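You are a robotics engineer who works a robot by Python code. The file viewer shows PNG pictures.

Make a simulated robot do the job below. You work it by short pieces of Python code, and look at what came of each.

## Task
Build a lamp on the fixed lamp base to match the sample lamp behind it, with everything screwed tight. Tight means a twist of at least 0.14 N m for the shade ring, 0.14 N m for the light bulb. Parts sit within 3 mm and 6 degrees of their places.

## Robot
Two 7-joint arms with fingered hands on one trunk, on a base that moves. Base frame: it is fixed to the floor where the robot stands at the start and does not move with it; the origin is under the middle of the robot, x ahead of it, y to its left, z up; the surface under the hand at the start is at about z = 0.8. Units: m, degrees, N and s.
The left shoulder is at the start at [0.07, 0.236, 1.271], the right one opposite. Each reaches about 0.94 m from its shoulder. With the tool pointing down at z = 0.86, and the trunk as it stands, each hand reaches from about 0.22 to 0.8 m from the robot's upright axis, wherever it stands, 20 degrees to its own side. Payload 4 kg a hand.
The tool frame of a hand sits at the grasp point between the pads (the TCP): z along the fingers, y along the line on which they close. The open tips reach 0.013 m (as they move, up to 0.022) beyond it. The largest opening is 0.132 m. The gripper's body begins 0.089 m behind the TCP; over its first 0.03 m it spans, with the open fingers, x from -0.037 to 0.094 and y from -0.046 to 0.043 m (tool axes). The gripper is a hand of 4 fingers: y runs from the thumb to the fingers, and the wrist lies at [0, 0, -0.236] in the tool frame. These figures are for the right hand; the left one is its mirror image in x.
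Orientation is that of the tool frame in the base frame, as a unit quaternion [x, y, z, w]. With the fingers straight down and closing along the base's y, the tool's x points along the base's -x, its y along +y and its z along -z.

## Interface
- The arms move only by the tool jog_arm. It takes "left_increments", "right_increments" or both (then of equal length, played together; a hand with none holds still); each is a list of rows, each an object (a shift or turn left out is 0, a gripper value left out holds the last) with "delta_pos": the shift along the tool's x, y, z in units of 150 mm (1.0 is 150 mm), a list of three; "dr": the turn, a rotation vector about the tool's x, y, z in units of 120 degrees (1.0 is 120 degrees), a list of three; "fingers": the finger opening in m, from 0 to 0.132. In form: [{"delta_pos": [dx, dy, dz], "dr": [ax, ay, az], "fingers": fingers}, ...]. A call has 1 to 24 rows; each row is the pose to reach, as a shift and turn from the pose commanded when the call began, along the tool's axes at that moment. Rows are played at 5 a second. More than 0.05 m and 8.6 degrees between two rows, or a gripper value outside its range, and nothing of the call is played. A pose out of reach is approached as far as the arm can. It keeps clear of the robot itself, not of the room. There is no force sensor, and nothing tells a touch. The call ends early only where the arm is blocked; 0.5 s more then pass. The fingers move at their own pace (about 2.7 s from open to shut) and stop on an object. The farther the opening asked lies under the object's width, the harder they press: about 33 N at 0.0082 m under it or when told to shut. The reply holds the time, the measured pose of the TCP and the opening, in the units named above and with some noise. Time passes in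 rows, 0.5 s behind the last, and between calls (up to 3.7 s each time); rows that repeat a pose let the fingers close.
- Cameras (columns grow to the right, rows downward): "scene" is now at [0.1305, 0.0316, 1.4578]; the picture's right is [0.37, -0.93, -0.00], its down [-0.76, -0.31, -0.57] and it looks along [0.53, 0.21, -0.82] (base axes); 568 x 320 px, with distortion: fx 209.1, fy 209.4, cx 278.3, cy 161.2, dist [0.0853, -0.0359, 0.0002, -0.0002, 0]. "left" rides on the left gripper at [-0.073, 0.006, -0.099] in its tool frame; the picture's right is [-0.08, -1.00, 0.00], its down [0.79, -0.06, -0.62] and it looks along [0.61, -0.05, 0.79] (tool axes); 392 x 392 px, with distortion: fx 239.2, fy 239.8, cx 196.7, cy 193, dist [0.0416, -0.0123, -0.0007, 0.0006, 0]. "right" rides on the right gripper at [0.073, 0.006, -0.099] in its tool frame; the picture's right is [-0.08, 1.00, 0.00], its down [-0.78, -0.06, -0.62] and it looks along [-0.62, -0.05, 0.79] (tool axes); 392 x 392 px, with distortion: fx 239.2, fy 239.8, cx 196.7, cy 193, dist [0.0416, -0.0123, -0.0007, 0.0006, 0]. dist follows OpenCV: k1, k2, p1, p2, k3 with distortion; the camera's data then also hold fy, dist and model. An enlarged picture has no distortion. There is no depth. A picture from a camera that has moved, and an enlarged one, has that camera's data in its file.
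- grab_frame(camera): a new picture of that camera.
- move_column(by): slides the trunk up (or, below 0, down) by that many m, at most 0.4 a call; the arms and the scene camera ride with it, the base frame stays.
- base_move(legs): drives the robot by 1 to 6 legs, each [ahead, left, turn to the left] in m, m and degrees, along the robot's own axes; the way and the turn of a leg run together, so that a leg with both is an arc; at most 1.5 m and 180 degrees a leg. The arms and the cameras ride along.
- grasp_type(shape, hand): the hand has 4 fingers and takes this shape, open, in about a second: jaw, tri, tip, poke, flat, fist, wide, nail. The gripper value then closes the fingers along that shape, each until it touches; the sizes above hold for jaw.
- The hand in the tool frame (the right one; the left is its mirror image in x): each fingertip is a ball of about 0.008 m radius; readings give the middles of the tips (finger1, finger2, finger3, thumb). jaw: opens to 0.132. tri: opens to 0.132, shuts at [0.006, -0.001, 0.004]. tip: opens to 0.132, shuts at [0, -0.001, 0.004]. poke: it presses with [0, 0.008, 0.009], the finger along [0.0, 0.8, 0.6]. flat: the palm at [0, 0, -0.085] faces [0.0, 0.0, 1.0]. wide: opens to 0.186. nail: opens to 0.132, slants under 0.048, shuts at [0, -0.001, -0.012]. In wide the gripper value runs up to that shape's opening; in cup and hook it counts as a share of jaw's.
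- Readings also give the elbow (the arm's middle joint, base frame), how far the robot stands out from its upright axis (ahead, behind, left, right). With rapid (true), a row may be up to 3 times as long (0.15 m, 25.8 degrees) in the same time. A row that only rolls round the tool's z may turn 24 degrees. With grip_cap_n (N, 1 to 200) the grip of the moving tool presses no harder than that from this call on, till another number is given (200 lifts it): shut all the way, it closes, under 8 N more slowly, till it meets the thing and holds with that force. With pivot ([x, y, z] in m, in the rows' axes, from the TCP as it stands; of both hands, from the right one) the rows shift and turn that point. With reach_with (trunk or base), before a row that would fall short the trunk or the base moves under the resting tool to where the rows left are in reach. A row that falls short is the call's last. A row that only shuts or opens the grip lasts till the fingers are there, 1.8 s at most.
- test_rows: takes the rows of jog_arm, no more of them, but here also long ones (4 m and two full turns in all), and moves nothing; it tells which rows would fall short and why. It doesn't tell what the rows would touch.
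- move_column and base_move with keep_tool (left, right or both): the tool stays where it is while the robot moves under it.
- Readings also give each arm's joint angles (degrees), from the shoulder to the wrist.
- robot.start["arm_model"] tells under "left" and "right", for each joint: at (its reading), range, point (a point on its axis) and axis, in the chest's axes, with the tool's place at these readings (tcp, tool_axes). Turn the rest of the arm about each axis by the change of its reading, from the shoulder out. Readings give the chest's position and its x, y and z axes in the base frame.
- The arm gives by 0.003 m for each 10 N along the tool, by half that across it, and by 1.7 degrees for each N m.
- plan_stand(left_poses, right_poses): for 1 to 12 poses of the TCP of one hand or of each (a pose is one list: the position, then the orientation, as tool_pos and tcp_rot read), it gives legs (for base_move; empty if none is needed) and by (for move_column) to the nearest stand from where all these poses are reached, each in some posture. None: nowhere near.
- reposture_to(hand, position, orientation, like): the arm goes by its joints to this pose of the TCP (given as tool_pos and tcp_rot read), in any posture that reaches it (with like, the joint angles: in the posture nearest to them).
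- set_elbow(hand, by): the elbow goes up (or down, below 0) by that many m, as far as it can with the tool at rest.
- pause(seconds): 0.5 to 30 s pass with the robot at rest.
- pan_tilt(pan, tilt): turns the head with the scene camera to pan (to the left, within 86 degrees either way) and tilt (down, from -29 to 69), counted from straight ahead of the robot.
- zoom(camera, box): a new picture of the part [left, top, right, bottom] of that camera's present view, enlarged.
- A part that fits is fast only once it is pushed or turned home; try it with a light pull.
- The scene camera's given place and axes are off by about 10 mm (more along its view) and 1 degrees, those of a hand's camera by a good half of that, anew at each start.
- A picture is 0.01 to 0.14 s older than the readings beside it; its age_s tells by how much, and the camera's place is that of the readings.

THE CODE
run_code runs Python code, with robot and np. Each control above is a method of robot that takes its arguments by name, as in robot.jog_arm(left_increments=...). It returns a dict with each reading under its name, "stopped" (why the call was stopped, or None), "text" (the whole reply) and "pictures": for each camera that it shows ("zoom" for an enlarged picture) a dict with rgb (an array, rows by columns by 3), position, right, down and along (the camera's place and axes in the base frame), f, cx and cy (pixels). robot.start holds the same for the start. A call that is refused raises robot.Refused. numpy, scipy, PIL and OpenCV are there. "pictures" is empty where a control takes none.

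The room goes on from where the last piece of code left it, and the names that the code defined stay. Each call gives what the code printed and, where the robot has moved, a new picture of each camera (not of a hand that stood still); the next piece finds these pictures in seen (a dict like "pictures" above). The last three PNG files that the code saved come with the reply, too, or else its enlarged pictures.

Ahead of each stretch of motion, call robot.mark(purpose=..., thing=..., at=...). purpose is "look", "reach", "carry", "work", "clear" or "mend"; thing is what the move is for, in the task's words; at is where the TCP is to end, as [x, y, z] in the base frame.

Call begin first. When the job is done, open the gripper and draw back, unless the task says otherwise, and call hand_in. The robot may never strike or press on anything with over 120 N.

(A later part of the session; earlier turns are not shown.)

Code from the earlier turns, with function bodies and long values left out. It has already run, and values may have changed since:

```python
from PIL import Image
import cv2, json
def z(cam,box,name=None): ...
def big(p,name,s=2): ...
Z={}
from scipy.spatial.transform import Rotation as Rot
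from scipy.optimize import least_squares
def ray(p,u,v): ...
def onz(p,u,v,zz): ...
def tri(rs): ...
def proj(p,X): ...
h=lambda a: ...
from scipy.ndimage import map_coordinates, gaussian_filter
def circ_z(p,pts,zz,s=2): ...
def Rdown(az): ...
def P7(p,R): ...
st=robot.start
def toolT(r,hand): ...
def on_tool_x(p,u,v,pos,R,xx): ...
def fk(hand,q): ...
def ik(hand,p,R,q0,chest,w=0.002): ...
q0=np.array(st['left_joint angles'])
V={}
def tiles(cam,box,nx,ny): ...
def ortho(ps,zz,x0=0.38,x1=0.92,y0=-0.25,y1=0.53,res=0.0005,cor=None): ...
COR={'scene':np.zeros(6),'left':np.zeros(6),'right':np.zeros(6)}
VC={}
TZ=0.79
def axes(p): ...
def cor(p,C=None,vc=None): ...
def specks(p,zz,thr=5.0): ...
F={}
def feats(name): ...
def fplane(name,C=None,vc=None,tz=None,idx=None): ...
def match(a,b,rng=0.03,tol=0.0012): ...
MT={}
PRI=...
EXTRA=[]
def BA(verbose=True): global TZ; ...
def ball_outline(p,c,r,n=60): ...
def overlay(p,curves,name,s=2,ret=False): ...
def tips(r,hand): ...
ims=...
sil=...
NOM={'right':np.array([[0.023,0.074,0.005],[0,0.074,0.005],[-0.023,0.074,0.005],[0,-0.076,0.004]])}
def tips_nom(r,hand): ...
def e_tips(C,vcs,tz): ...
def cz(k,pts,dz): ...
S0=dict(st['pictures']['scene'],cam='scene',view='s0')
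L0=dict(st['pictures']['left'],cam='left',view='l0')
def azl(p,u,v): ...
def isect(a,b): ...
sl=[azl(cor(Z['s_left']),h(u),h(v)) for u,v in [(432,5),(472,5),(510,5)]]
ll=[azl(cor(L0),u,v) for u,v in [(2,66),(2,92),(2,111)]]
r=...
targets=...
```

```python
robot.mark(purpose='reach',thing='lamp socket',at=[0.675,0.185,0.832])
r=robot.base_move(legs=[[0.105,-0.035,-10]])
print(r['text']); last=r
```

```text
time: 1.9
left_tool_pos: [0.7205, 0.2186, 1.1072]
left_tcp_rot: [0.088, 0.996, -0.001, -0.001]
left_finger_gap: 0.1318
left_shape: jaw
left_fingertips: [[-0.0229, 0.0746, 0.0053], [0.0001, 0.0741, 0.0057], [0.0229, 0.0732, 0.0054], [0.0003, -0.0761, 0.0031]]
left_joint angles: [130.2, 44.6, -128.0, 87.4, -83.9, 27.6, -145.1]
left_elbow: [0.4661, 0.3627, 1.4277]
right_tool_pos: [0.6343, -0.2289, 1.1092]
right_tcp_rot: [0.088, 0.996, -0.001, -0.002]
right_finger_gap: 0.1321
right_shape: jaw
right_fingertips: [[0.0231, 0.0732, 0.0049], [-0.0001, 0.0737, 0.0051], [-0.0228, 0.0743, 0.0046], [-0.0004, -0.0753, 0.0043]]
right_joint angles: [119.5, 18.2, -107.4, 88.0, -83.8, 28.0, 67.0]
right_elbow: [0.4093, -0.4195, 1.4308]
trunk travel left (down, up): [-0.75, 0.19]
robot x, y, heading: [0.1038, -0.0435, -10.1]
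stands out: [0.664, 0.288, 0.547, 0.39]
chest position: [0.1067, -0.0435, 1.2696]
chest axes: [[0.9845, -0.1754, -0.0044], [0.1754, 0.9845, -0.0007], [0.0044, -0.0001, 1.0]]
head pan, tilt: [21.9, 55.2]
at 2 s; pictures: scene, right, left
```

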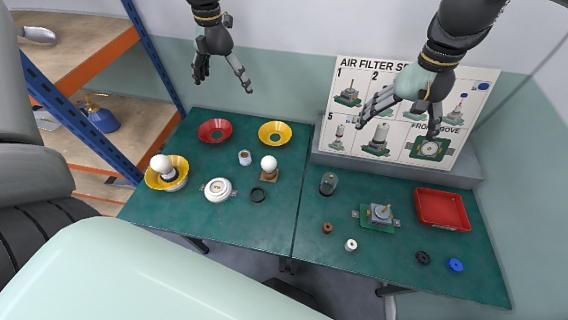

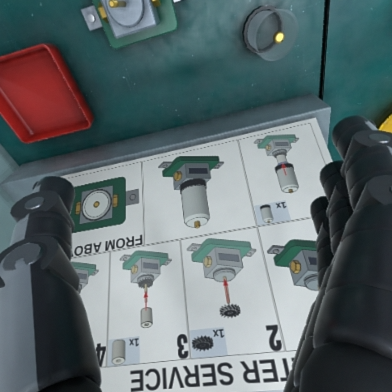

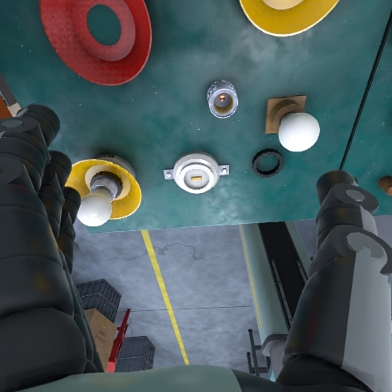

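```python
def zz_(cam,box,view,key=None,name=None):
    p=z(cam,[int(round(b)) for b in box]); p['cam']=cam; p['view']=view
    if key: Z[key]=p
    if name: big(p,name)
    return p
V['s1']=tiles('scene',[125,100,365,235],3,3)
V['l1']=tiles('left',[60,0,380,230],4,3)
for k in ['s1','l1']: feats(k); print(k,len(F[k]))
for a,b in [('s1','s0'),('l1','s1'),('l1','s0')]:
    MT[a,b]=np.array(match(a,b,rng=0.012)); print(a,b,len(MT[a,b]))
BA()
zz_('left',[195,70,253,128],'l1','l1_sock','a.png'); zz_('left',[160,137,232,209],'l1','l1_base','b.png'); zz_('left',[60,145,150,235],'l1','l1_samp','c.png')
zz_('left',[245,90,335,180],'l1','l1_bulb')
zz_('scene',[225,143,265,171],'s1','s1_sock');zz_('scene',[195,173,241,207],'s1','s1_base');zz_('scene',[140,148,192,196],'s1','s1_samp');zz_('scene',[240,150,290,208],'s1','s1_bulb');zz_('scene',[250,115,300,151],'s1','s1_shade');
```

```text
s1 356
l1 161
s1 s0 165
l1 s1 67
l1 s0 73
scene [ 4.1 -4.9 -5.1] [ 0.86 -0.16 -0.21] sd [0.9 0.6 1. ] [0.05 0.07 0.08]
left [-0.   1.9 -2.9] [ 0.25  0.1  -0.47] sd [0.5 0.5 0.7] [0.05 0.07 0.08]
right [ 1.2 -3.3 -2.2] [-0.53  0.28 -0.33] sd [0.6 0.5 0.7] [0.08 0.09 0.09]
TZ 0.8021 sd 0.8 rms [0.55, 0.88, 0.84, 0.35, 0.69, 0.5]
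{'l0': [0.35, 0.07, -0.12, -0.01, 0.0, 0.01], 'l1': [-0.4, -0.14, -0.03, 0.02, -0.0, -0.02], 'r0': [0.08, -0.41, -0.18, 0.01, 0.01, -0.01], 's0': [0.22, 0.33, -0.04, 0.02, 0.02, -0.01], 's1': [-0.21, -0.34, 0.04, -0.02, -0.02, 0.01]}
at 2 s; pictures: a.png, b.png, c.png
```

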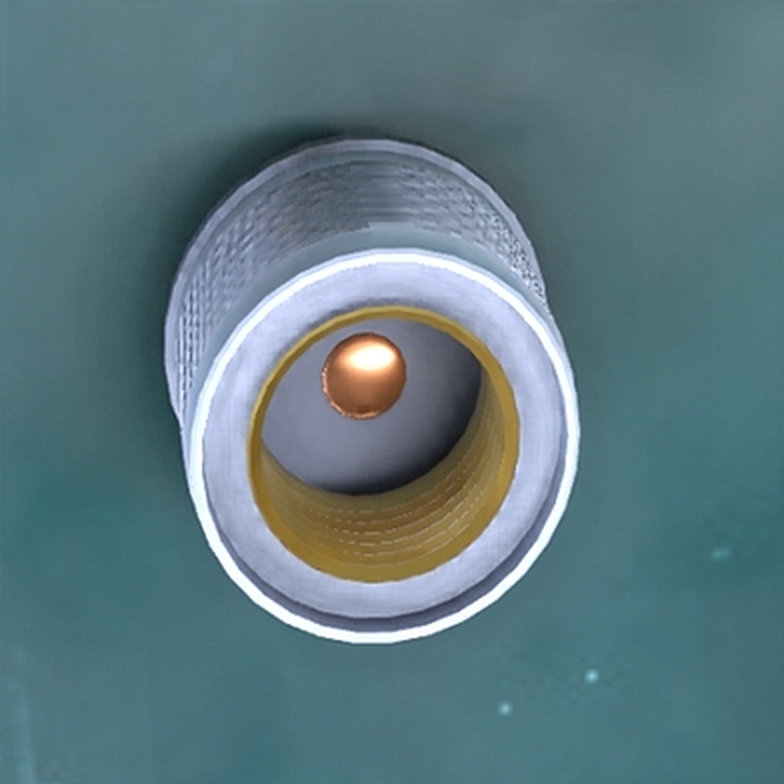

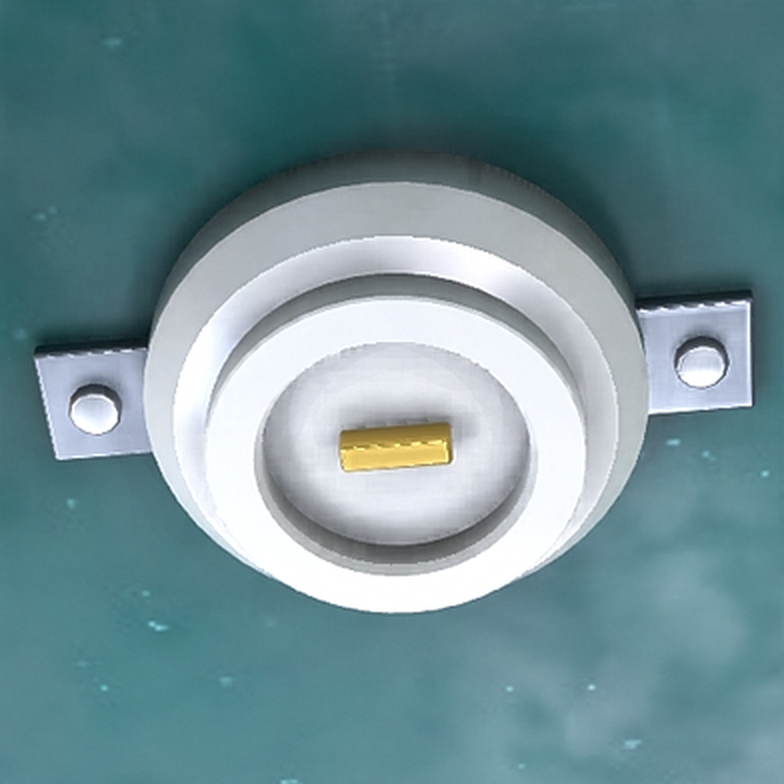

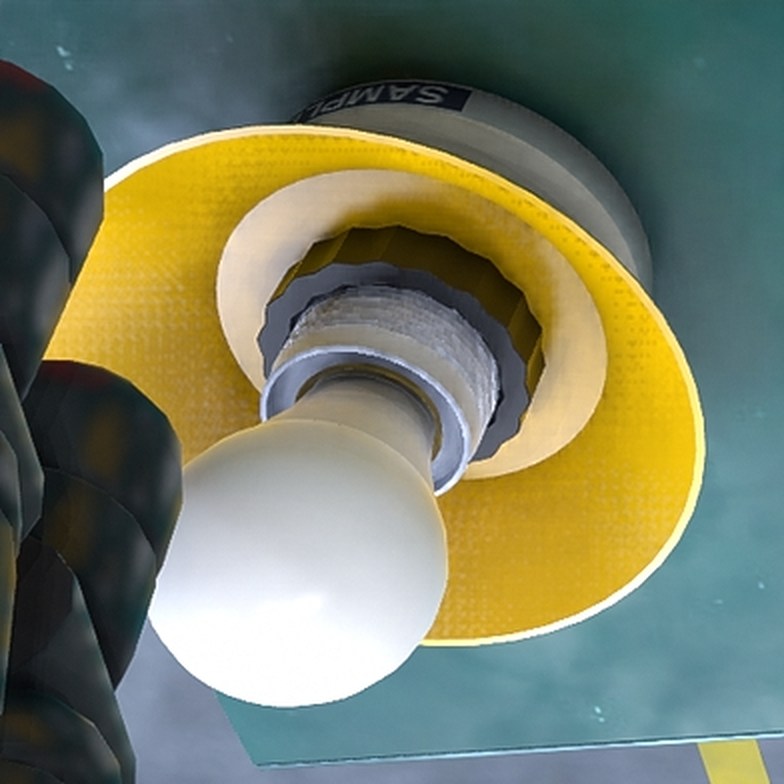

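```python
def cpts(c,t,n=None):
    t=np.asarray(t,float); e=np.c_[np.cos(t),np.sin(t),0*t]*c[3]
    if n is not None:
        ax=np.cross([0,0,1.],n); e=Rot.from_rotvec(ax).apply(e)
    return np.array(c[:3])+e
TT=np.linspace(0,2*np.pi,121)
def edges(q,c,t,w,pol=0,ch=None,n=None,thr=3,sig=0.8):
    im=q['rgb'].astype(float); g=im.mean(2) if ch is None else im@np.array(ch,float)
    g=gaussian_filter(g,sig)
    uv=proj(q,cpts(c,t,n)); tg=proj(q,cpts(c,t+0.01,n))-uv; nn=np.c_[tg[:,1],-tg[:,0]]; nn/=np.linalg.norm(nn,axis=1)[:,None]
    nn*=np.sign(((uv-proj(q,np.array(c[:3])))*nn).sum(1))[:,None]
    pxm=q['f']/np.linalg.norm(np.array(c[:3])-q['position']); W=max(w*pxm,2.0)
    s=np.arange(-W,W+0.01,0.25); P=uv[:,None]+nn[:,None]*s[None,:,None]
    G=np.gradient(map_coordinates(g,[P[...,1],P[...,0]],order=3,mode='nearest'),0.25,axis=1)
    G=np.abs(G) if pol==0 else G*pol
    k=G.argmax(1); ok=(G.max(1)>thr)&(k>0)&(k<len(s)-1)&(uv[:,0]>2)&(uv[:,1]>2)&(uv[:,0]<g.shape[1]-3)&(uv[:,1]<g.shape[0]-3)
    return (uv+nn*s[k][:,None])[ok]
def cres(q,c,E,n=None):
    d=np.outer((E[:,0]-q['cx'])/q['f'],q['right'])+np.outer((E[:,1]-q['cy'])/q['f'],q['down'])+q['along']
    N=np.array([0,0,1.]) if n is None else n/np.linalg.norm(n)
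    P=q['position']+d*(((np.array(c[:3])-q['position'])@N)/(d@N))[:,None]
    return np.linalg.norm(P-np.array(c[:3]),axis=1)-c[3]
def fitcirc(obs,c0,free=(0,1,2,3),w=(0.0015,0.0008,0.0005),show=False,thr=3):
    # obs: list of (key, pol, (a0,a1) or None, ch)
    c=np.array(c0,float); free=list(free)
    for ww in w:
        Es=[]
        for o in obs:
            k,pol=o[:2]; arc=o[2] if len(o)>2 and o[2] is not None else [(0,360)]
            if not isinstance(arc,list): arc=[arc]
            t=np.concatenate([np.radians(np.arange(a,b,3.)) for a,b in arc])
            q=cor(Z[k]); Es.append((q,edges(q,c,t,ww,pol,o[3] if len(o)>3 else None,thr=thr)))
        def f(x):
            cc=c.copy(); cc[free]=x/1000; return np.concatenate([cres(q,cc,E) for q,E in Es])*1000
        s=least_squares(f,c[free]*1000,loss='cauchy',f_scale=0.2); c[free]=s.x/1000
    info=[(len(E),round(float(np.median(np.abs(cres(q,c,E))))*1000,2)) if len(E) else 0 for q,E in Es]
    return c,info
def showc(keys,cs,name,s=2):
    ims=[overlay(cor(Z[k]),[proj(cor(Z[k]),cpts(c,TT)) for c in cs],None,s=s,ret=True) for k in keys]
    H=max(i.shape[0] for i in ims)
    Image.fromarray(np.hstack([np.pad(i,((0,H-i.shape[0]),(0,0),(0,0))) for i in ims])).save(name)
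G={}
G['base_out'],i=fitcirc([('l1_base',-1),('s_base',-1),('l_base',-1),('s1_base',-1)],[0.5322,0.2378,0.8315,0.0338]); print('base_out',G['base_out'],i)
G['base_in'],i=fitcirc([('l1_base',1),('s_base',1),('l_base',1),('s1_base',1)],[*G['base_out'][:3],0.025],w=(0.0008,0.0005)); print('base_in',G['base_in'],i)
G['base_floor'],i=fitcirc([('l1_base',-1,(120,240)),('s_base',-1,(-40,90)),('s1_base',-1,(-30,100))],[*G['base_out'][:2],0.8235,0.0238],free=(2,3)); print('base_floor',G['base_floor'],i)
G['sock_top'],i=fitcirc([('l1_sock',-1),('s_sock',-1),('s1_sock',-1)],[0.6752,0.1852,0.8435,0.0213]); print('sock_top',G['sock_top'],i)
G['sock_thr'],i=fitcirc([('l1_sock',1,None,(-1,0,1)),('s_sock',1,None,(-1,0,1)),('s1_sock',1,None,(-1,0,1))],[*G['sock_top'][:2],0.8425,0.015]); print('sock_thr',G['sock_thr'],i)
G['sock_bot'],i=fitcirc([('l1_sock',-1,(-60,90)),('s_sock',-1,(120,270)),('s1_sock',-1,(130,280))],[*G['sock_top'][:2],TZ,0.023]); print('sock_bot',G['sock_bot'],i)
Y=(1,0,-1)
G['samp_rim'],i=fitcirc([('l1_samp',-1,(-180,30),Y),('s_samp',-1,(100,360),Y),('l_samp',-1,None,Y),('s1_samp',-1,(100,370),Y)],[0.541,0.4105,0.859,0.069],w=(0.005,0.002,0.001)); print('samp_rim',G['samp_rim'],i)
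G['shade_hole'],i=fitcirc([('s_shade',1,None,Y),('s1_shade',1,None,Y),('r_all',1,None,Y)],[0.8165,0.1,0.804,0.0233],w=(0.003,0.001)); print('shade_hole',G['shade_hole'],i)
G['shade_rim'],i=fitcirc([('s_shade',-1,None,Y),('s1_shade',-1,None,Y),('r_all',-1,(-180,0),Y)],[0.8165,0.1,0.832,0.069],w=(0.004,0.002,0.001)); print('shade_rim',G['shade_rim'],i)
showc(['l1_base','s1_base'],[G[k] for k in ['base_out','base_in','base_floor']],'a.png')
showc(['l1_sock','s1_sock'],[G[k] for k in ['sock_top','sock_thr','sock_bot']],'b.png')
c=G['samp_rim']
showc(['l1_samp','s1_samp'],[c,[c[0],c[1],0.8335,0.042],[c[0],c[1],0.8465,0.029],[c[0],c[1],0.865,0.0213]],'c.png')
```

```text
base_out [0.5321 0.2387 0.8313 0.0338] [(109, 0.12), (114, 0.09), (84, 0.08), (115, 0.1)]
base_in [0.5321 0.2385 0.832  0.025 ] [(109, 0.08), (111, 0.09), (92, 0.12), (108, 0.09)]
base_floor [0.5321 0.2387 0.824  0.0237] [(40, 0.11), (44, 0.1), (41, 0.11)]
sock_top [0.6759 0.1855 0.8429 0.0215] [(76, 0.11), (117, 0.09), (117, 0.25)]
sock_thr [0.6754 0.1854 0.8415 0.0152] [(28, 0.13), (120, 0.22), (120, 0.13)]
sock_bot [0.6738 0.1848 0.8057 0.023 ] [(50, 0.06), (48, 0.04), (48, 0.08)]
samp_rim [0.5398 0.4087 0.8612 0.0687] [(58, 0.01), (87, 0.14), (120, 0.03), (90, 0.11)]
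shade_hole [0.8148 0.099  0.8044 0.0229] [(120, 0.1), (120, 0.13), (72, 1.51)]
shade_rim [0.8149 0.099  0.8325 0.0686] [(120, 0.07), (120, 0.08), (47, 1.29)]
at 2 s; pictures: a.png, b.png, c.png
```

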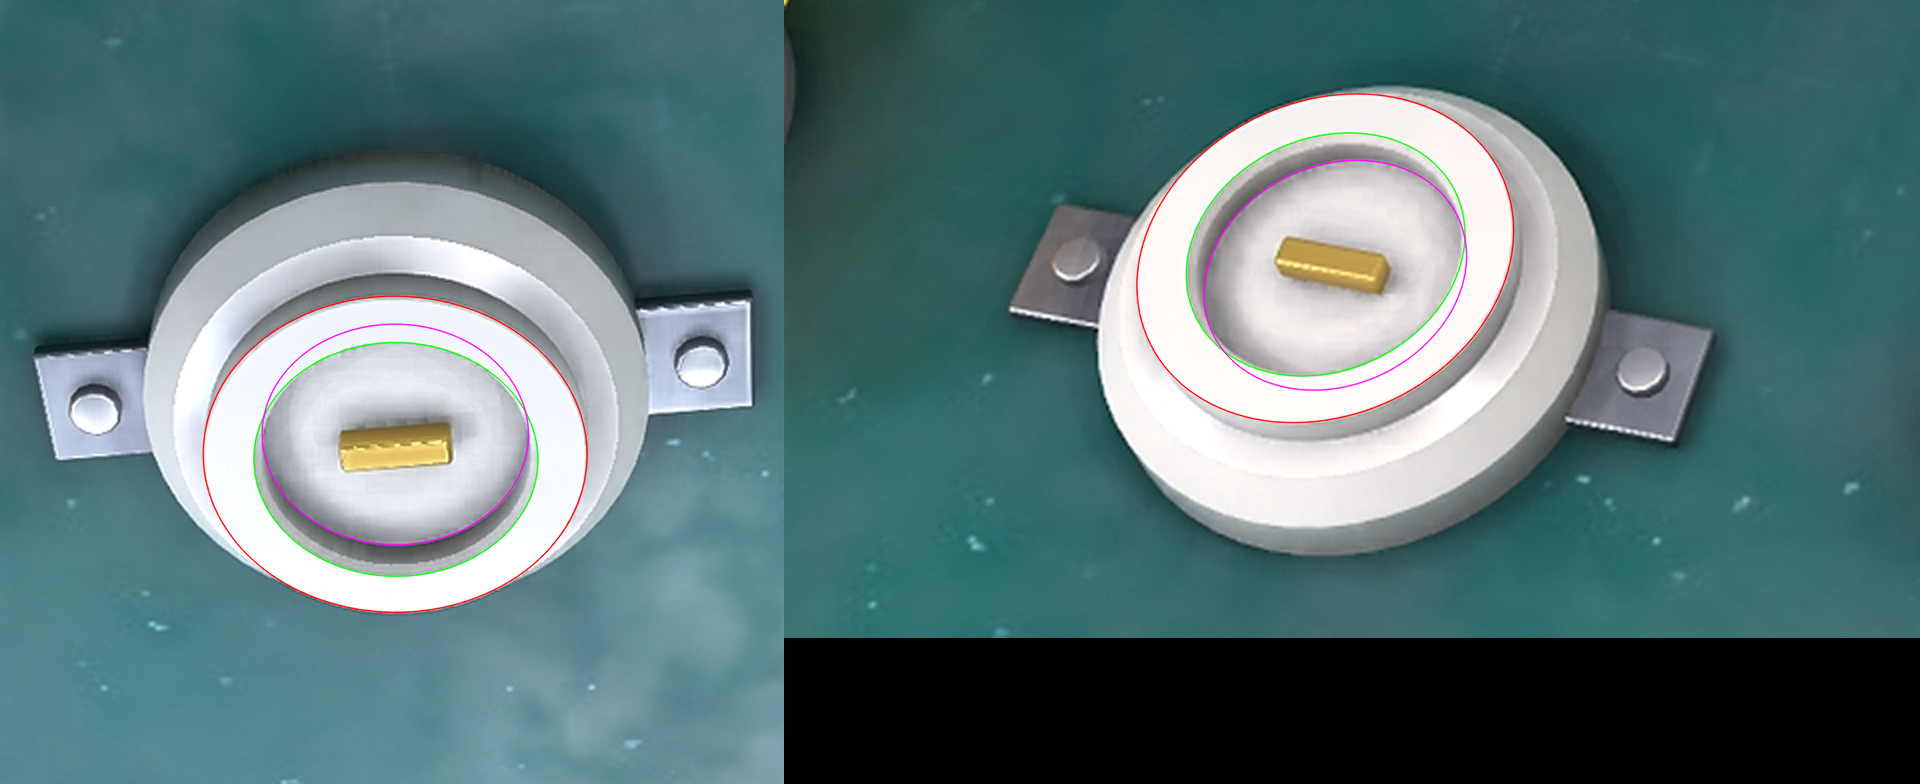

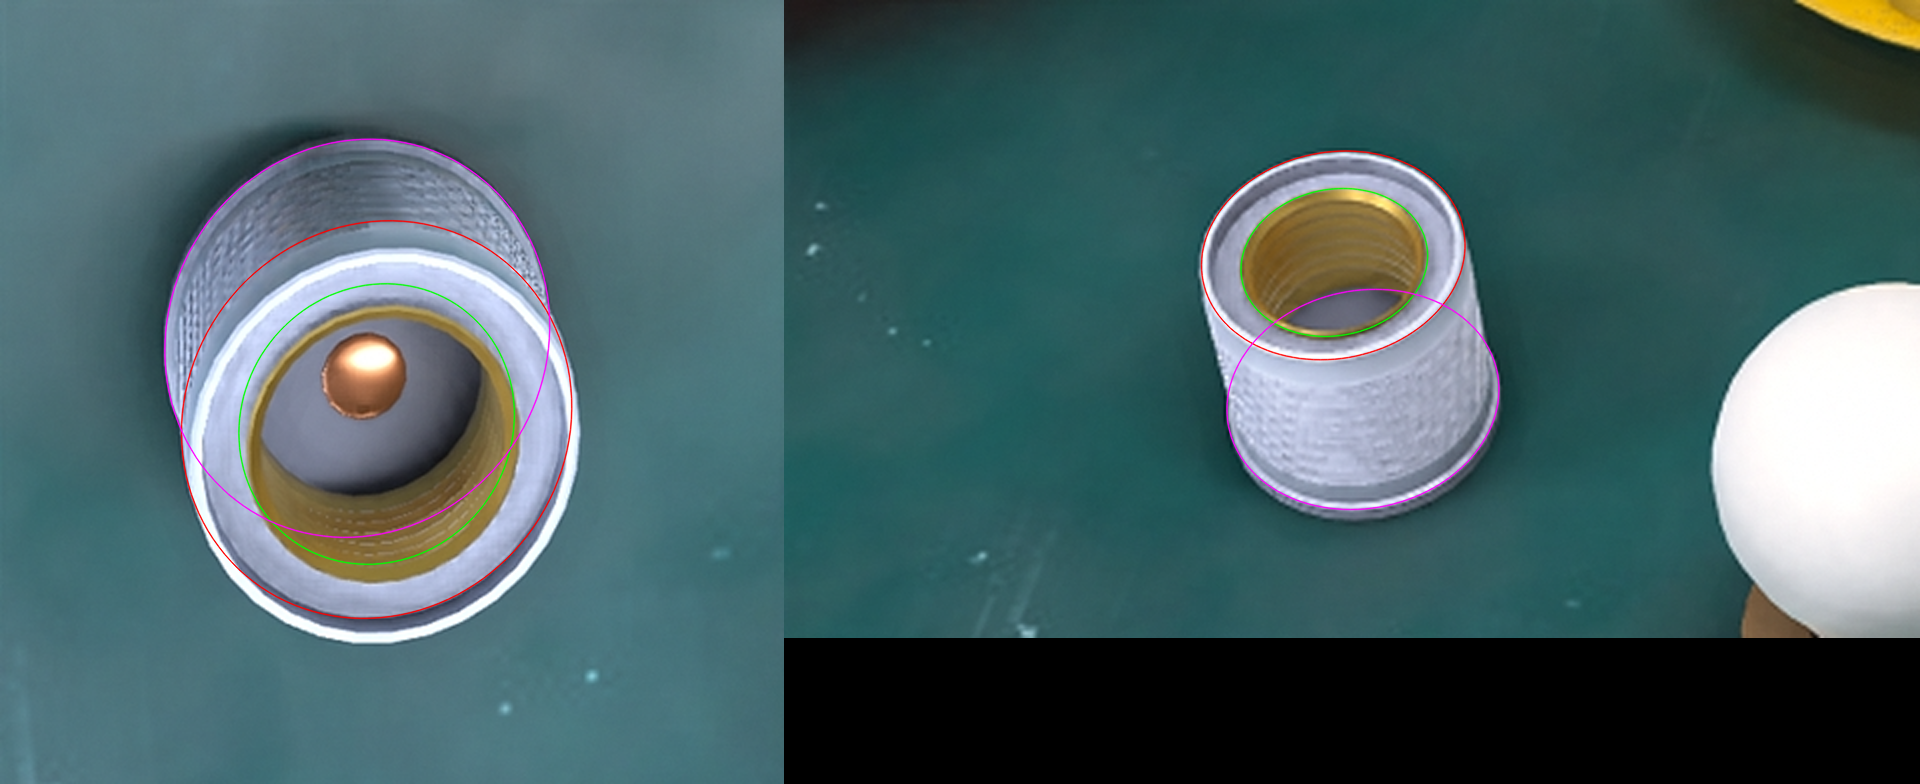

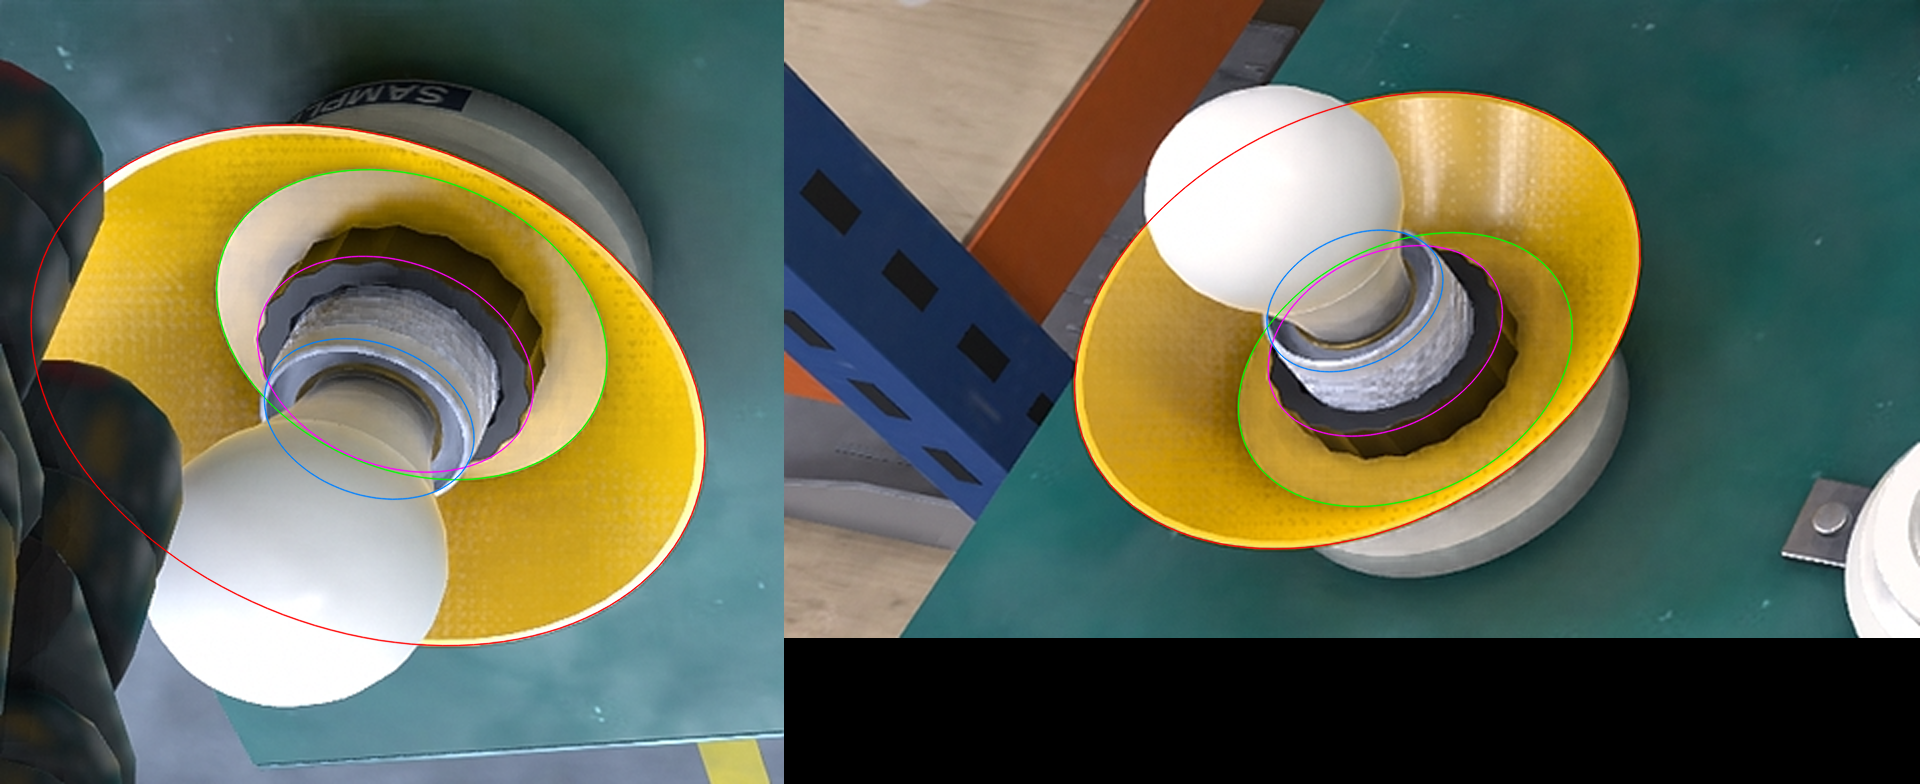

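```python
G['sock_top'],i=fitcirc([('l1_sock',-1),('s_sock',-1),('s1_sock',-1)],[0.6737,0.1848,0.846,0.0213],w=(0.001,0.0006,0.0005)); print('sock_top',G['sock_top'],i)
G['sock_thr'],i=fitcirc([('l1_sock',1,None,(-1,0,1)),('s_sock',1,None,(-1,0,1)),('s1_sock',1,None,(-1,0,1))],[*G['sock_top'][:2],0.8445,0.015]); print('sock_thr',G['sock_thr'],i)
c=G['samp_rim']
G['samp_sock'],i=fitcirc([('l1_samp',-1,(-80,100)),('s1_samp',-1,(150,320)),('s_samp',-1,(140,310))],[c[0],c[1],0.8672,0.0211],free=(2,),w=(0.0008,0.0005)); print('samp_sock',G['samp_sock'],i)
G['samp_flat'],i=fitcirc([('l1_samp',0,(-100,100),Y),('l_samp',0,(-110,110))],[c[0],c[1],0.8335,0.042],free=(2,3),thr=1); print('samp_flat',G['samp_flat'],i)
def fitball(obs,c0,r0,w=(0.003,0.001),pol=-1):
    c=np.r_[c0,r0].astype(float)
    for ww in w:
        Es=[]
        for k,arc in obs:
            q=cor(Z[k]); g=gaussian_filter(q['rgb'].astype(float)[...,0],0.8)
            uv=ball_outline(q,c[:3],c[3],120); cc=proj(q,c[:3])[0]; nn=uv-cc; nn/=np.linalg.norm(nn,axis=1)[:,None]
            up=proj(q,c[:3]+[0,0,0.01])[0]-cc; up/=np.linalg.norm(up); m=nn@up>np.cos(np.radians(arc)); uv=uv[m]; nn=nn[m]
            W=max(2,ww*q['f']/np.linalg.norm(c[:3]-q['position'])); s=np.arange(-W,W,0.25); P=uv[:,None]+nn[:,None]*s[None,:,None]
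            Gd=pol*np.gradient(map_coordinates(g,[P[...,1],P[...,0]],order=3,mode='nearest'),0.25,axis=1); kk=Gd.argmax(1); ok=(Gd.max(1)>6)&(uv>2).all(1)&(uv[:,0]<g.shape[1]-3)&(uv[:,1]<g.shape[0]-3)
            E=(uv+nn*s[kk][:,None])[ok]; Es.append((q['position'],np.array([ray(q,*e)[1] for e in E])))
        f=lambda x:np.concatenate([np.linalg.norm(np.cross(x[:3]-o*1000,D),axis=1)-x[3] for o,D in Es])
        s=least_squares(f,c*1000,loss='cauchy',f_scale=0.2); c=s.x/1000
    return c,([len(D) for o,D in Es],round(float(np.median(np.abs(s.fun))),2))
G['bulb'],i=fitball([('l1_bulb',110),('s_bulb',110),('s1_bulb',110)],[0.630,0.079,0.880],0.0272); print('bulb',G['bulb'],i)
G['samp_bulb'],i=fitball([('l1_samp',100),('s_samp',100),('s1_samp',100),('l_samp',100)],[0.5396,0.409,0.9085],0.0272); print('samp_bulb',G['samp_bulb'],i)
zz_('left',[243,138,293,188],'l1','l1_ring')
G['ring_top'],i=fitcirc([('l1_ring',0),('s_ring',0),('s1_bulb',0)],[0.542,0.1,0.815,0.0283],w=(0.002,0.0012)); print('ring_top',G['ring_top'],i)
showc(['l1_sock','s1_sock'],[G[k] for k in ['sock_top','sock_thr']],'a.png')
showc(['l1_samp','s1_samp'],[G['samp_sock'],G['samp_flat'],[c[0],c[1],0.8475,0.029]],'b.png')
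rt=G['ring_top']
showc(['l1_ring','s_ring'],[rt,[*rt[:3],0.022],[*rt[:2],TZ,rt[3]]],'c.png')
```

```text
sock_top [0.6739 0.1848 0.8454 0.0214] [(116, 0.03), (118, 0.08), (117, 0.0)]
sock_thr [0.6739 0.1848 0.8436 0.0151] [(120, 0.04), (111, 0.14), (120, 0.09)]
samp_sock [0.5398 0.4087 0.8672 0.0211] [(53, 0.25), (52, 0.12), (50, 0.29)]
samp_flat [0.5398 0.4087 0.8333 0.042 ] [(67, 0.1), (63, 0.1)]
bulb [0.6322 0.0795 0.8759 0.0272] ([74, 74, 74], 0.06)
samp_bulb [0.5397 0.4087 0.9093 0.0273] ([56, 58, 59, 66], 0.09)
ring_top [0.5418 0.1005 0.8159 0.0282] [(116, 0.3), (109, 0.31), (113, 0.3)]
at 2 s; pictures: a.png, b.png, c.png
```

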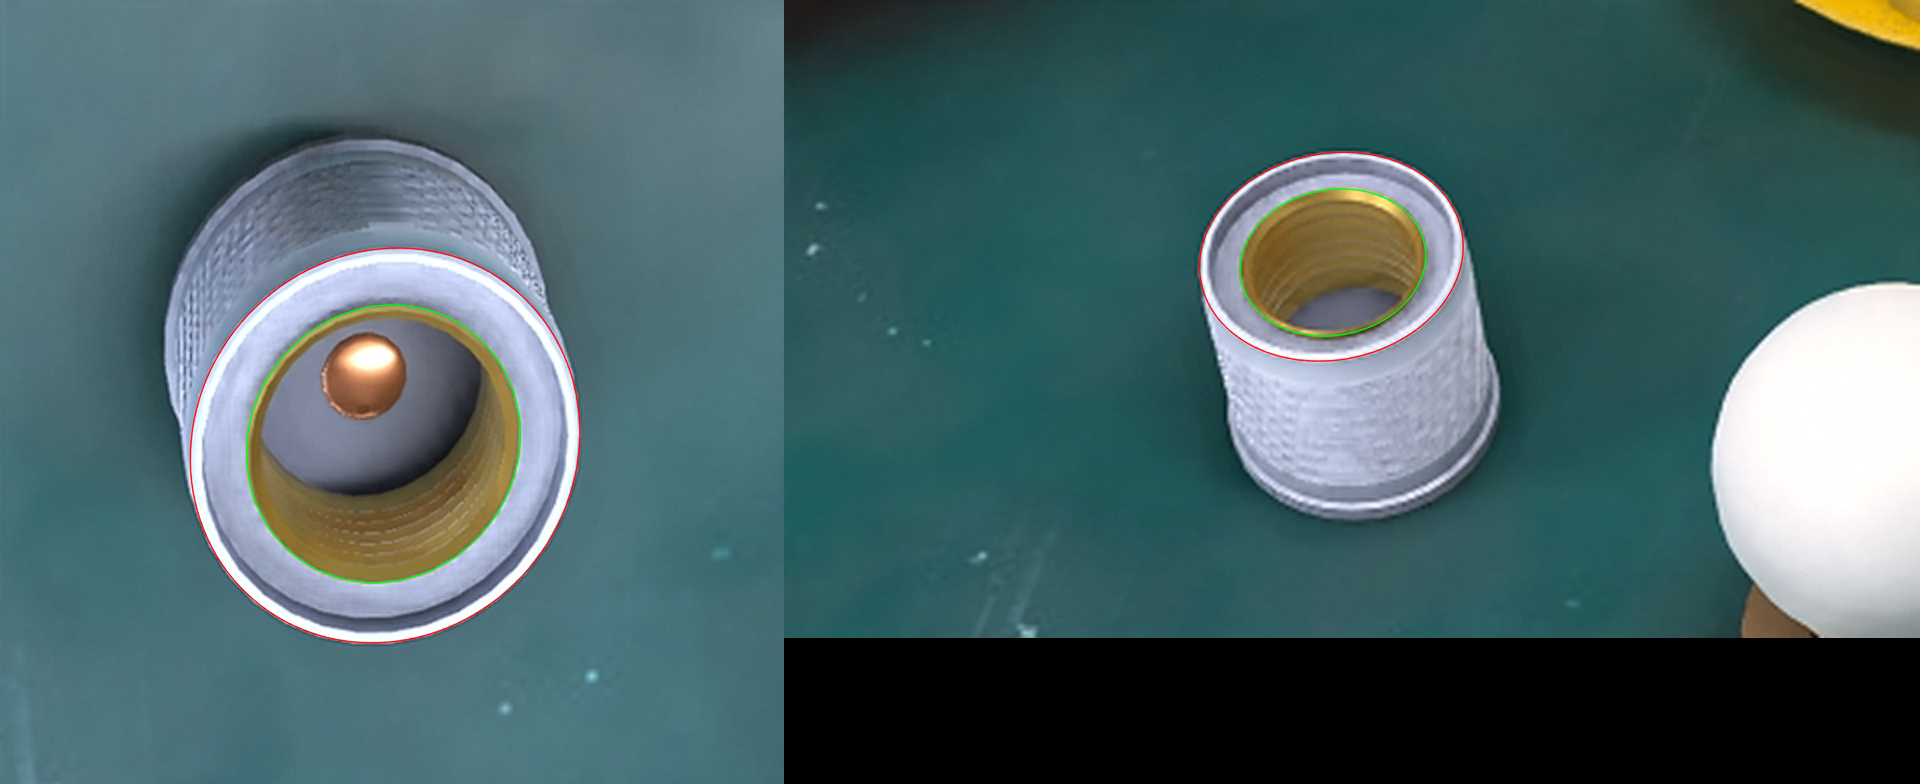

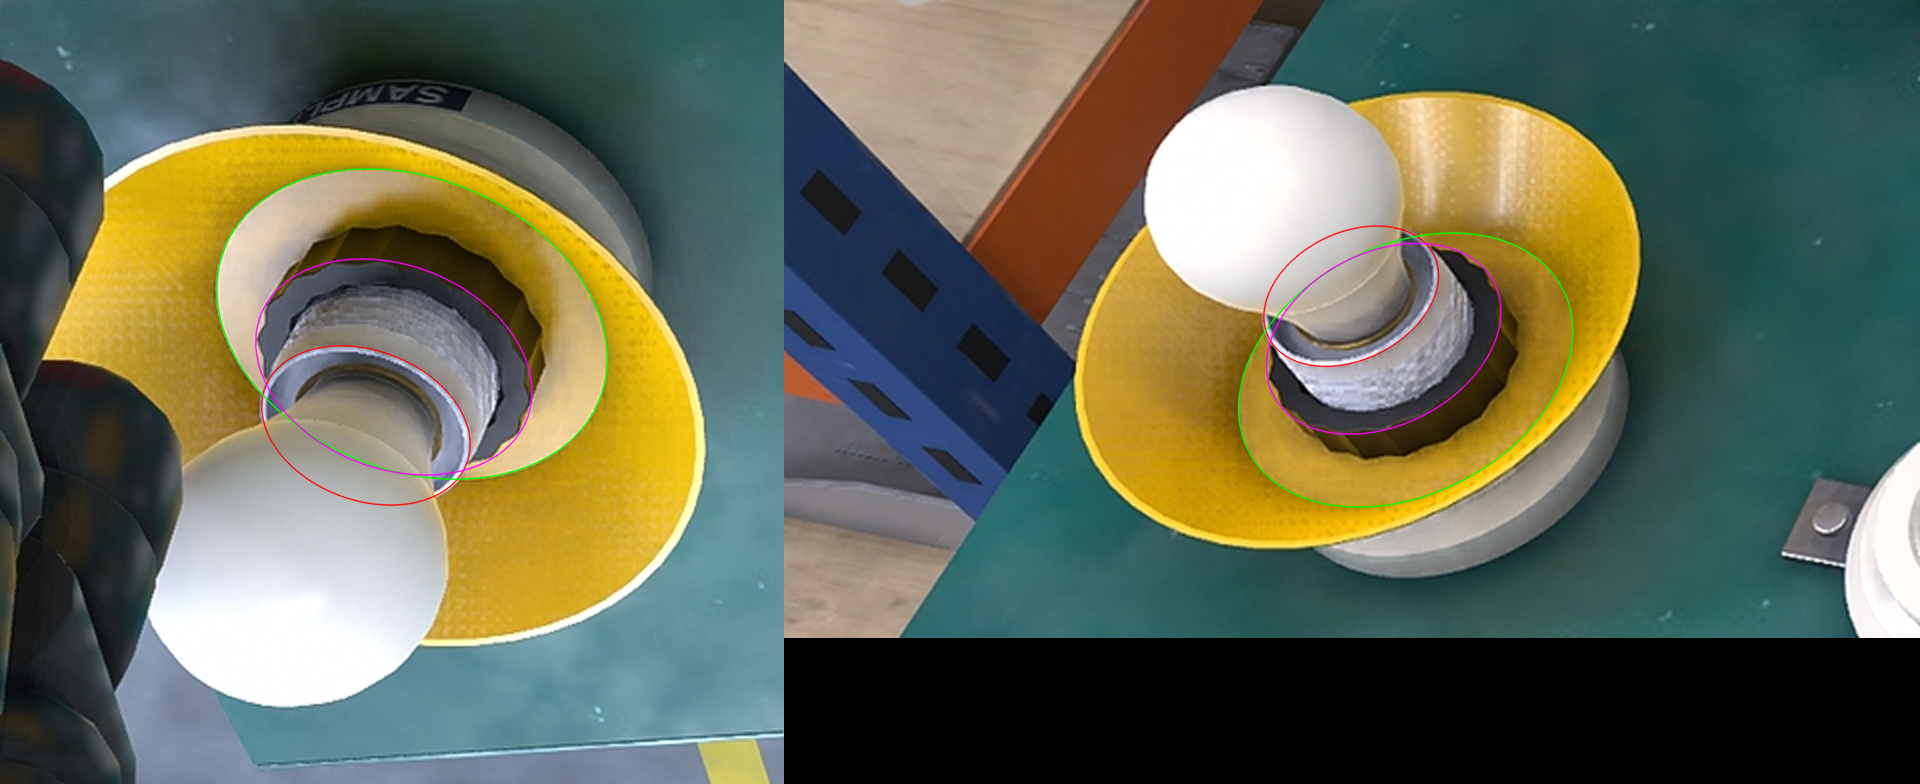

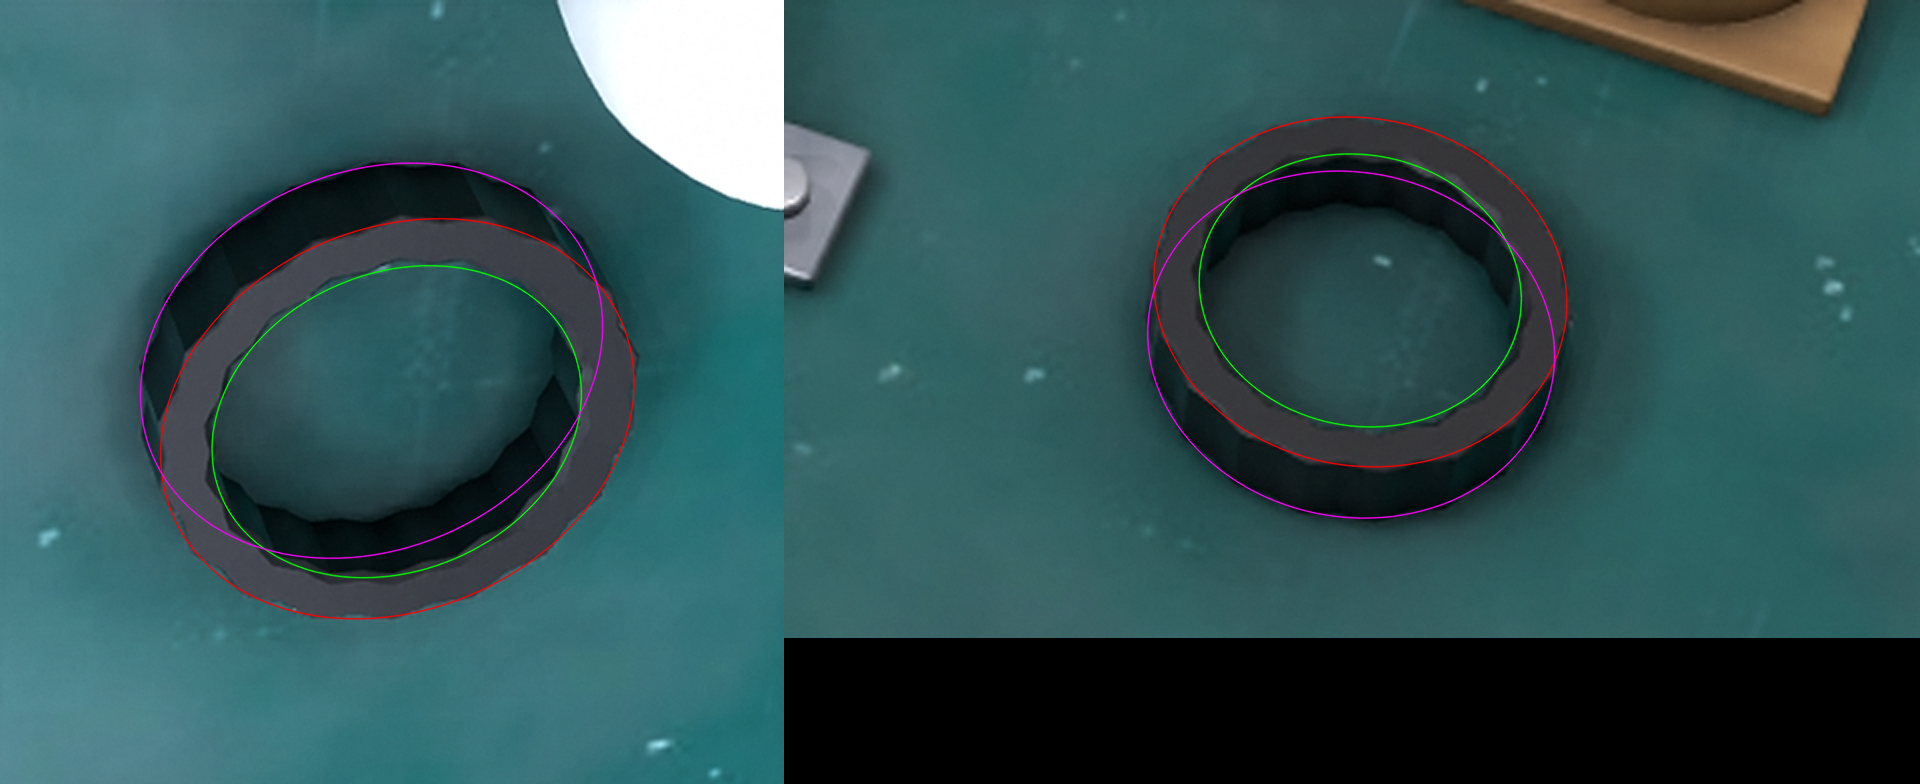

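```python
from scipy.interpolate import PchipInterpolator
def azof(R):
    y=R.apply([0,1,0]); return np.degrees(np.arctan2(y[1],y[0]))
p_,R_=toolT(last,'left')
CMD={'p':p_.copy(),'R':R_,'az':azof(R_),'f':0.132}
LOG=[]
def mkrows(poses):
    rows=[]; p0,R0,az0=CMD['p'],CMD['R'],CMD['az']
    for ps in poses:
        p,az=np.array(ps[0],float),ps[1]; f=ps[2] if len(ps)>2 else None
        R=Rdown(az) if len(ps)<4 else ps[3]*Rdown(az)
        rv=(R0.inv()*R).as_rotvec(); want=-np.radians(az-az0)
        n=np.linalg.norm(rv)
        if abs(want)>2.5 and n>1e-6:
            cands=[rv/n*(n+2*np.pi*k) for k in (-2,-1,0,1)]; rv=min(cands,key=lambda c:abs(c[2]-want))
        row={'delta_pos':[float(x) for x in R0.inv().apply(p-p0)/0.15],'dr':[float(x) for x in np.degrees(rv)/120]}
        if f is not None: row['fingers']=float(f)
        rows.append(row)
    return rows
def report(r):
    p,R=toolT(r,'left'); zt=R.apply([0,0,1])
    print('t',r['time'],'stopped',r['stopped'],'pos',p,'err mm',np.round((p-CMD['p'])*1000,1),'az',round(azof(R)%360,2),'rot err',np.round(np.degrees((R*CMD['R'].inv()).as_rotvec()),2),'gap',r['left_finger_gap'])
    print('  q',r['left_joint angles'],'elbow',r['left_elbow'],'chest',r['chest position'],'\n  tips',r['left_fingertips'])
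def play(poses,test=False,quiet=False,**kw):
    global last
    rows=mkrows(poses)
    if test:
        r=robot.test_rows(left_increments=rows); print(r['text']); return r
    r=robot.jog_arm(left_increments=rows,**kw); last=r
    ps=poses[-1]; CMD['p']=np.array(ps[0],float); CMD['az']=ps[1]; CMD['R']=Rdown(ps[1]) if len(ps)<4 else ps[3]*Rdown(ps[1])
    for ps in poses:
        if len(ps)>2 and ps[2] is not None: CMD['f']=ps[2]
    LOG.append((dict(CMD),{k:v for k,v in r.items() if k!='pictures'}))
    if not quiet: report(r)
    if r['stopped']: print(r['text'])
    return r
def spline(ways):
    # ways: list of (row index, pos, az, fingers); starts from CMD at row 0, eased at both ends
    ts=[-1,0]+[w[0] for w in ways]+[ways[-1][0]+1]
    f=CMD['f']; X=[np.r_[CMD['p'],CMD['az'],f]]*2
    for w in ways:
        f=w[3] if len(w)>3 and w[3] is not None else f
        X.append(np.r_[w[1],w[2],f])
    X.append(X[-1]); S=PchipInterpolator(ts,np.array(X))
    out=[S(t) for t in range(1,ways[-1][0]+1)]
    D=np.diff(np.array([X[0]]+out),axis=0)
    print('rows',len(out),'max step',round(np.linalg.norm(D[:,:3],axis=1).max(),4),round(np.abs(D[:,3]).max(),1))
    return [(o[:3],float(o[3]),float(np.clip(o[4],0,0.186))) for o in out]
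SK=G['sock_top']
path=spline([(10,[SK[0],SK[1],0.895],120,0.066),(15,[SK[0],SK[1],0.836],120,0.066)])
play(path,test=True)
play(path)
```

```text
rows 15 max step 0.0299 5.9
every row is in reach
left fingertips at the last pose, as now bent (base frame): [[0.655, 0.261, 0.831], [0.636, 0.249, 0.831], [0.616, 0.238, 0.831], [0.711, 0.119, 0.832]]
t 6.1 stopped None pos [0.6721 0.1845 0.8367] err mm [-1.8 -0.3  0.7] az 119.8 rot err [ 0.11  0.03 -0.2 ] gap 0.0655
  q [98.1, 48.2, -124.3, 96.3, -61.4, 2.2, -92.9] elbow [0.5023, 0.3702, 1.2865] chest [0.1067, -0.0424, 1.2698] 
  tips [[-0.0233, 0.041, 0.0047], [0.0, 0.0409, 0.005], [0.0232, 0.0409, 0.0048], [0.0002, -0.042, 0.0041]]
at 6 s; pictures: scene, left
```

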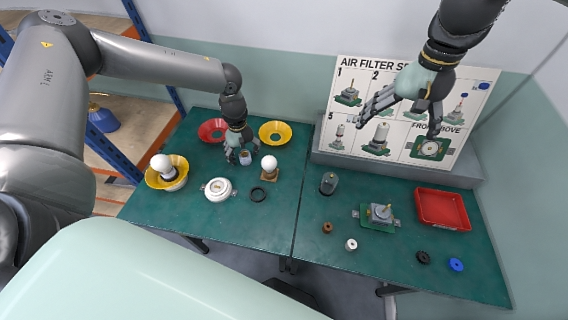

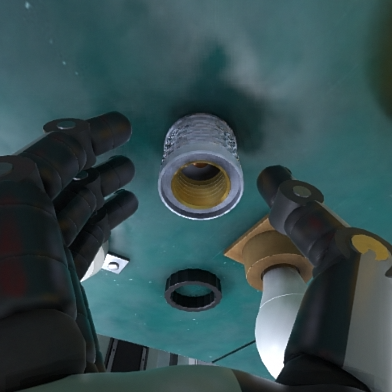

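```python
RD={}
V['l2']=tiles('left',[0,0,392,340],3,3); feats('l2'); RD['l2']=last
MT['l2','l1']=np.array(match('l2','l1',rng=0.008)); MT['l2','s1']=np.array(match('l2','s1',rng=0.008)); print(len(F['l2']),len(MT['l2','l1']),len(MT['l2','s1']))
zz_('left',[135,100,275,240],'l2','l2_sock')
zz_('scene',[215,130,275,174],'s1','s2_sock')
BA()
c1,i=fitcirc([('l1_sock',-1),('s_sock',-1),('s1_sock',-1)],G['sock_top'],w=(0.001,0.0006,0.0005)); print('sock_top',c1,i)
c2,i=fitcirc([('l2_sock',-1)],c1,free=(0,1),w=(0.002,0.001,0.0005)); print('sock_top l2',c2,i)
pos,R=toolT(last,'left'); print('in tool',R.inv().apply(c2[:3]-pos))
def show_tips(k,r,cs=(),s=2):
    q=cor(Z[k]); return overlay(q,[ball_outline(q,c,0.008) for c in tips(r,'left')]+[proj(q,cpts(c,TT)) for c in cs],None,s=s,ret=True)
zz_('left',[80,80,320,320],'l2','l2_all')
Image.fromarray(show_tips('l2_all',last,[c1,c2],3)).save('a.png');Image.fromarray(show_tips('s2_sock',last,[c1])).save('b.png')
```

```text
51 19 20
scene [ 4.2 -4.8 -5.5] [ 0.86 -0.17 -0.22] sd [0.9 0.6 0.9] [0.05 0.07 0.08]
left [-0.3  1.8 -3.1] [ 0.24  0.12 -0.48] sd [0.4 0.4 0.5] [0.04 0.06 0.07]
right [ 1.1 -3.3 -2.1] [-0.52  0.29 -0.34] sd [0.5 0.5 0.7] [0.08 0.09 0.09]
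TZ 0.8015 sd 0.6 rms [0.55, 0.89, 0.84, 0.35, 0.69, 0.28, 0.48, 0.49]
{'l0': [0.22, -0.02, -0.03, -0.0, -0.01, 0.0], 'l1': [-0.43, -0.34, -0.01, 0.03, -0.02, -0.03], 'l2': [0.06, 0.31, -0.14, -0.02, 0.02, 0.01], 'r0': [0.05, -0.42, -0.16, 0.01, 0.01, -0.01], 's0': [0.15, 0.38, -0.09, 0.02, 0.02, -0.01], 's1': [-0.14, -0.39, 0.08, -0.02, -0.02, 0.0]}
sock_top [0.674  0.185  0.8449 0.0214] [(116, 0.03), (118, 0.07), (117, 0.0)]
sock_top l2 [0.6741 0.1852 0.8449 0.0214] [(119, 0.03)]
in tool [-0.002  -0.0004 -0.0082]
at 6 s; pictures: a.png, b.png
```

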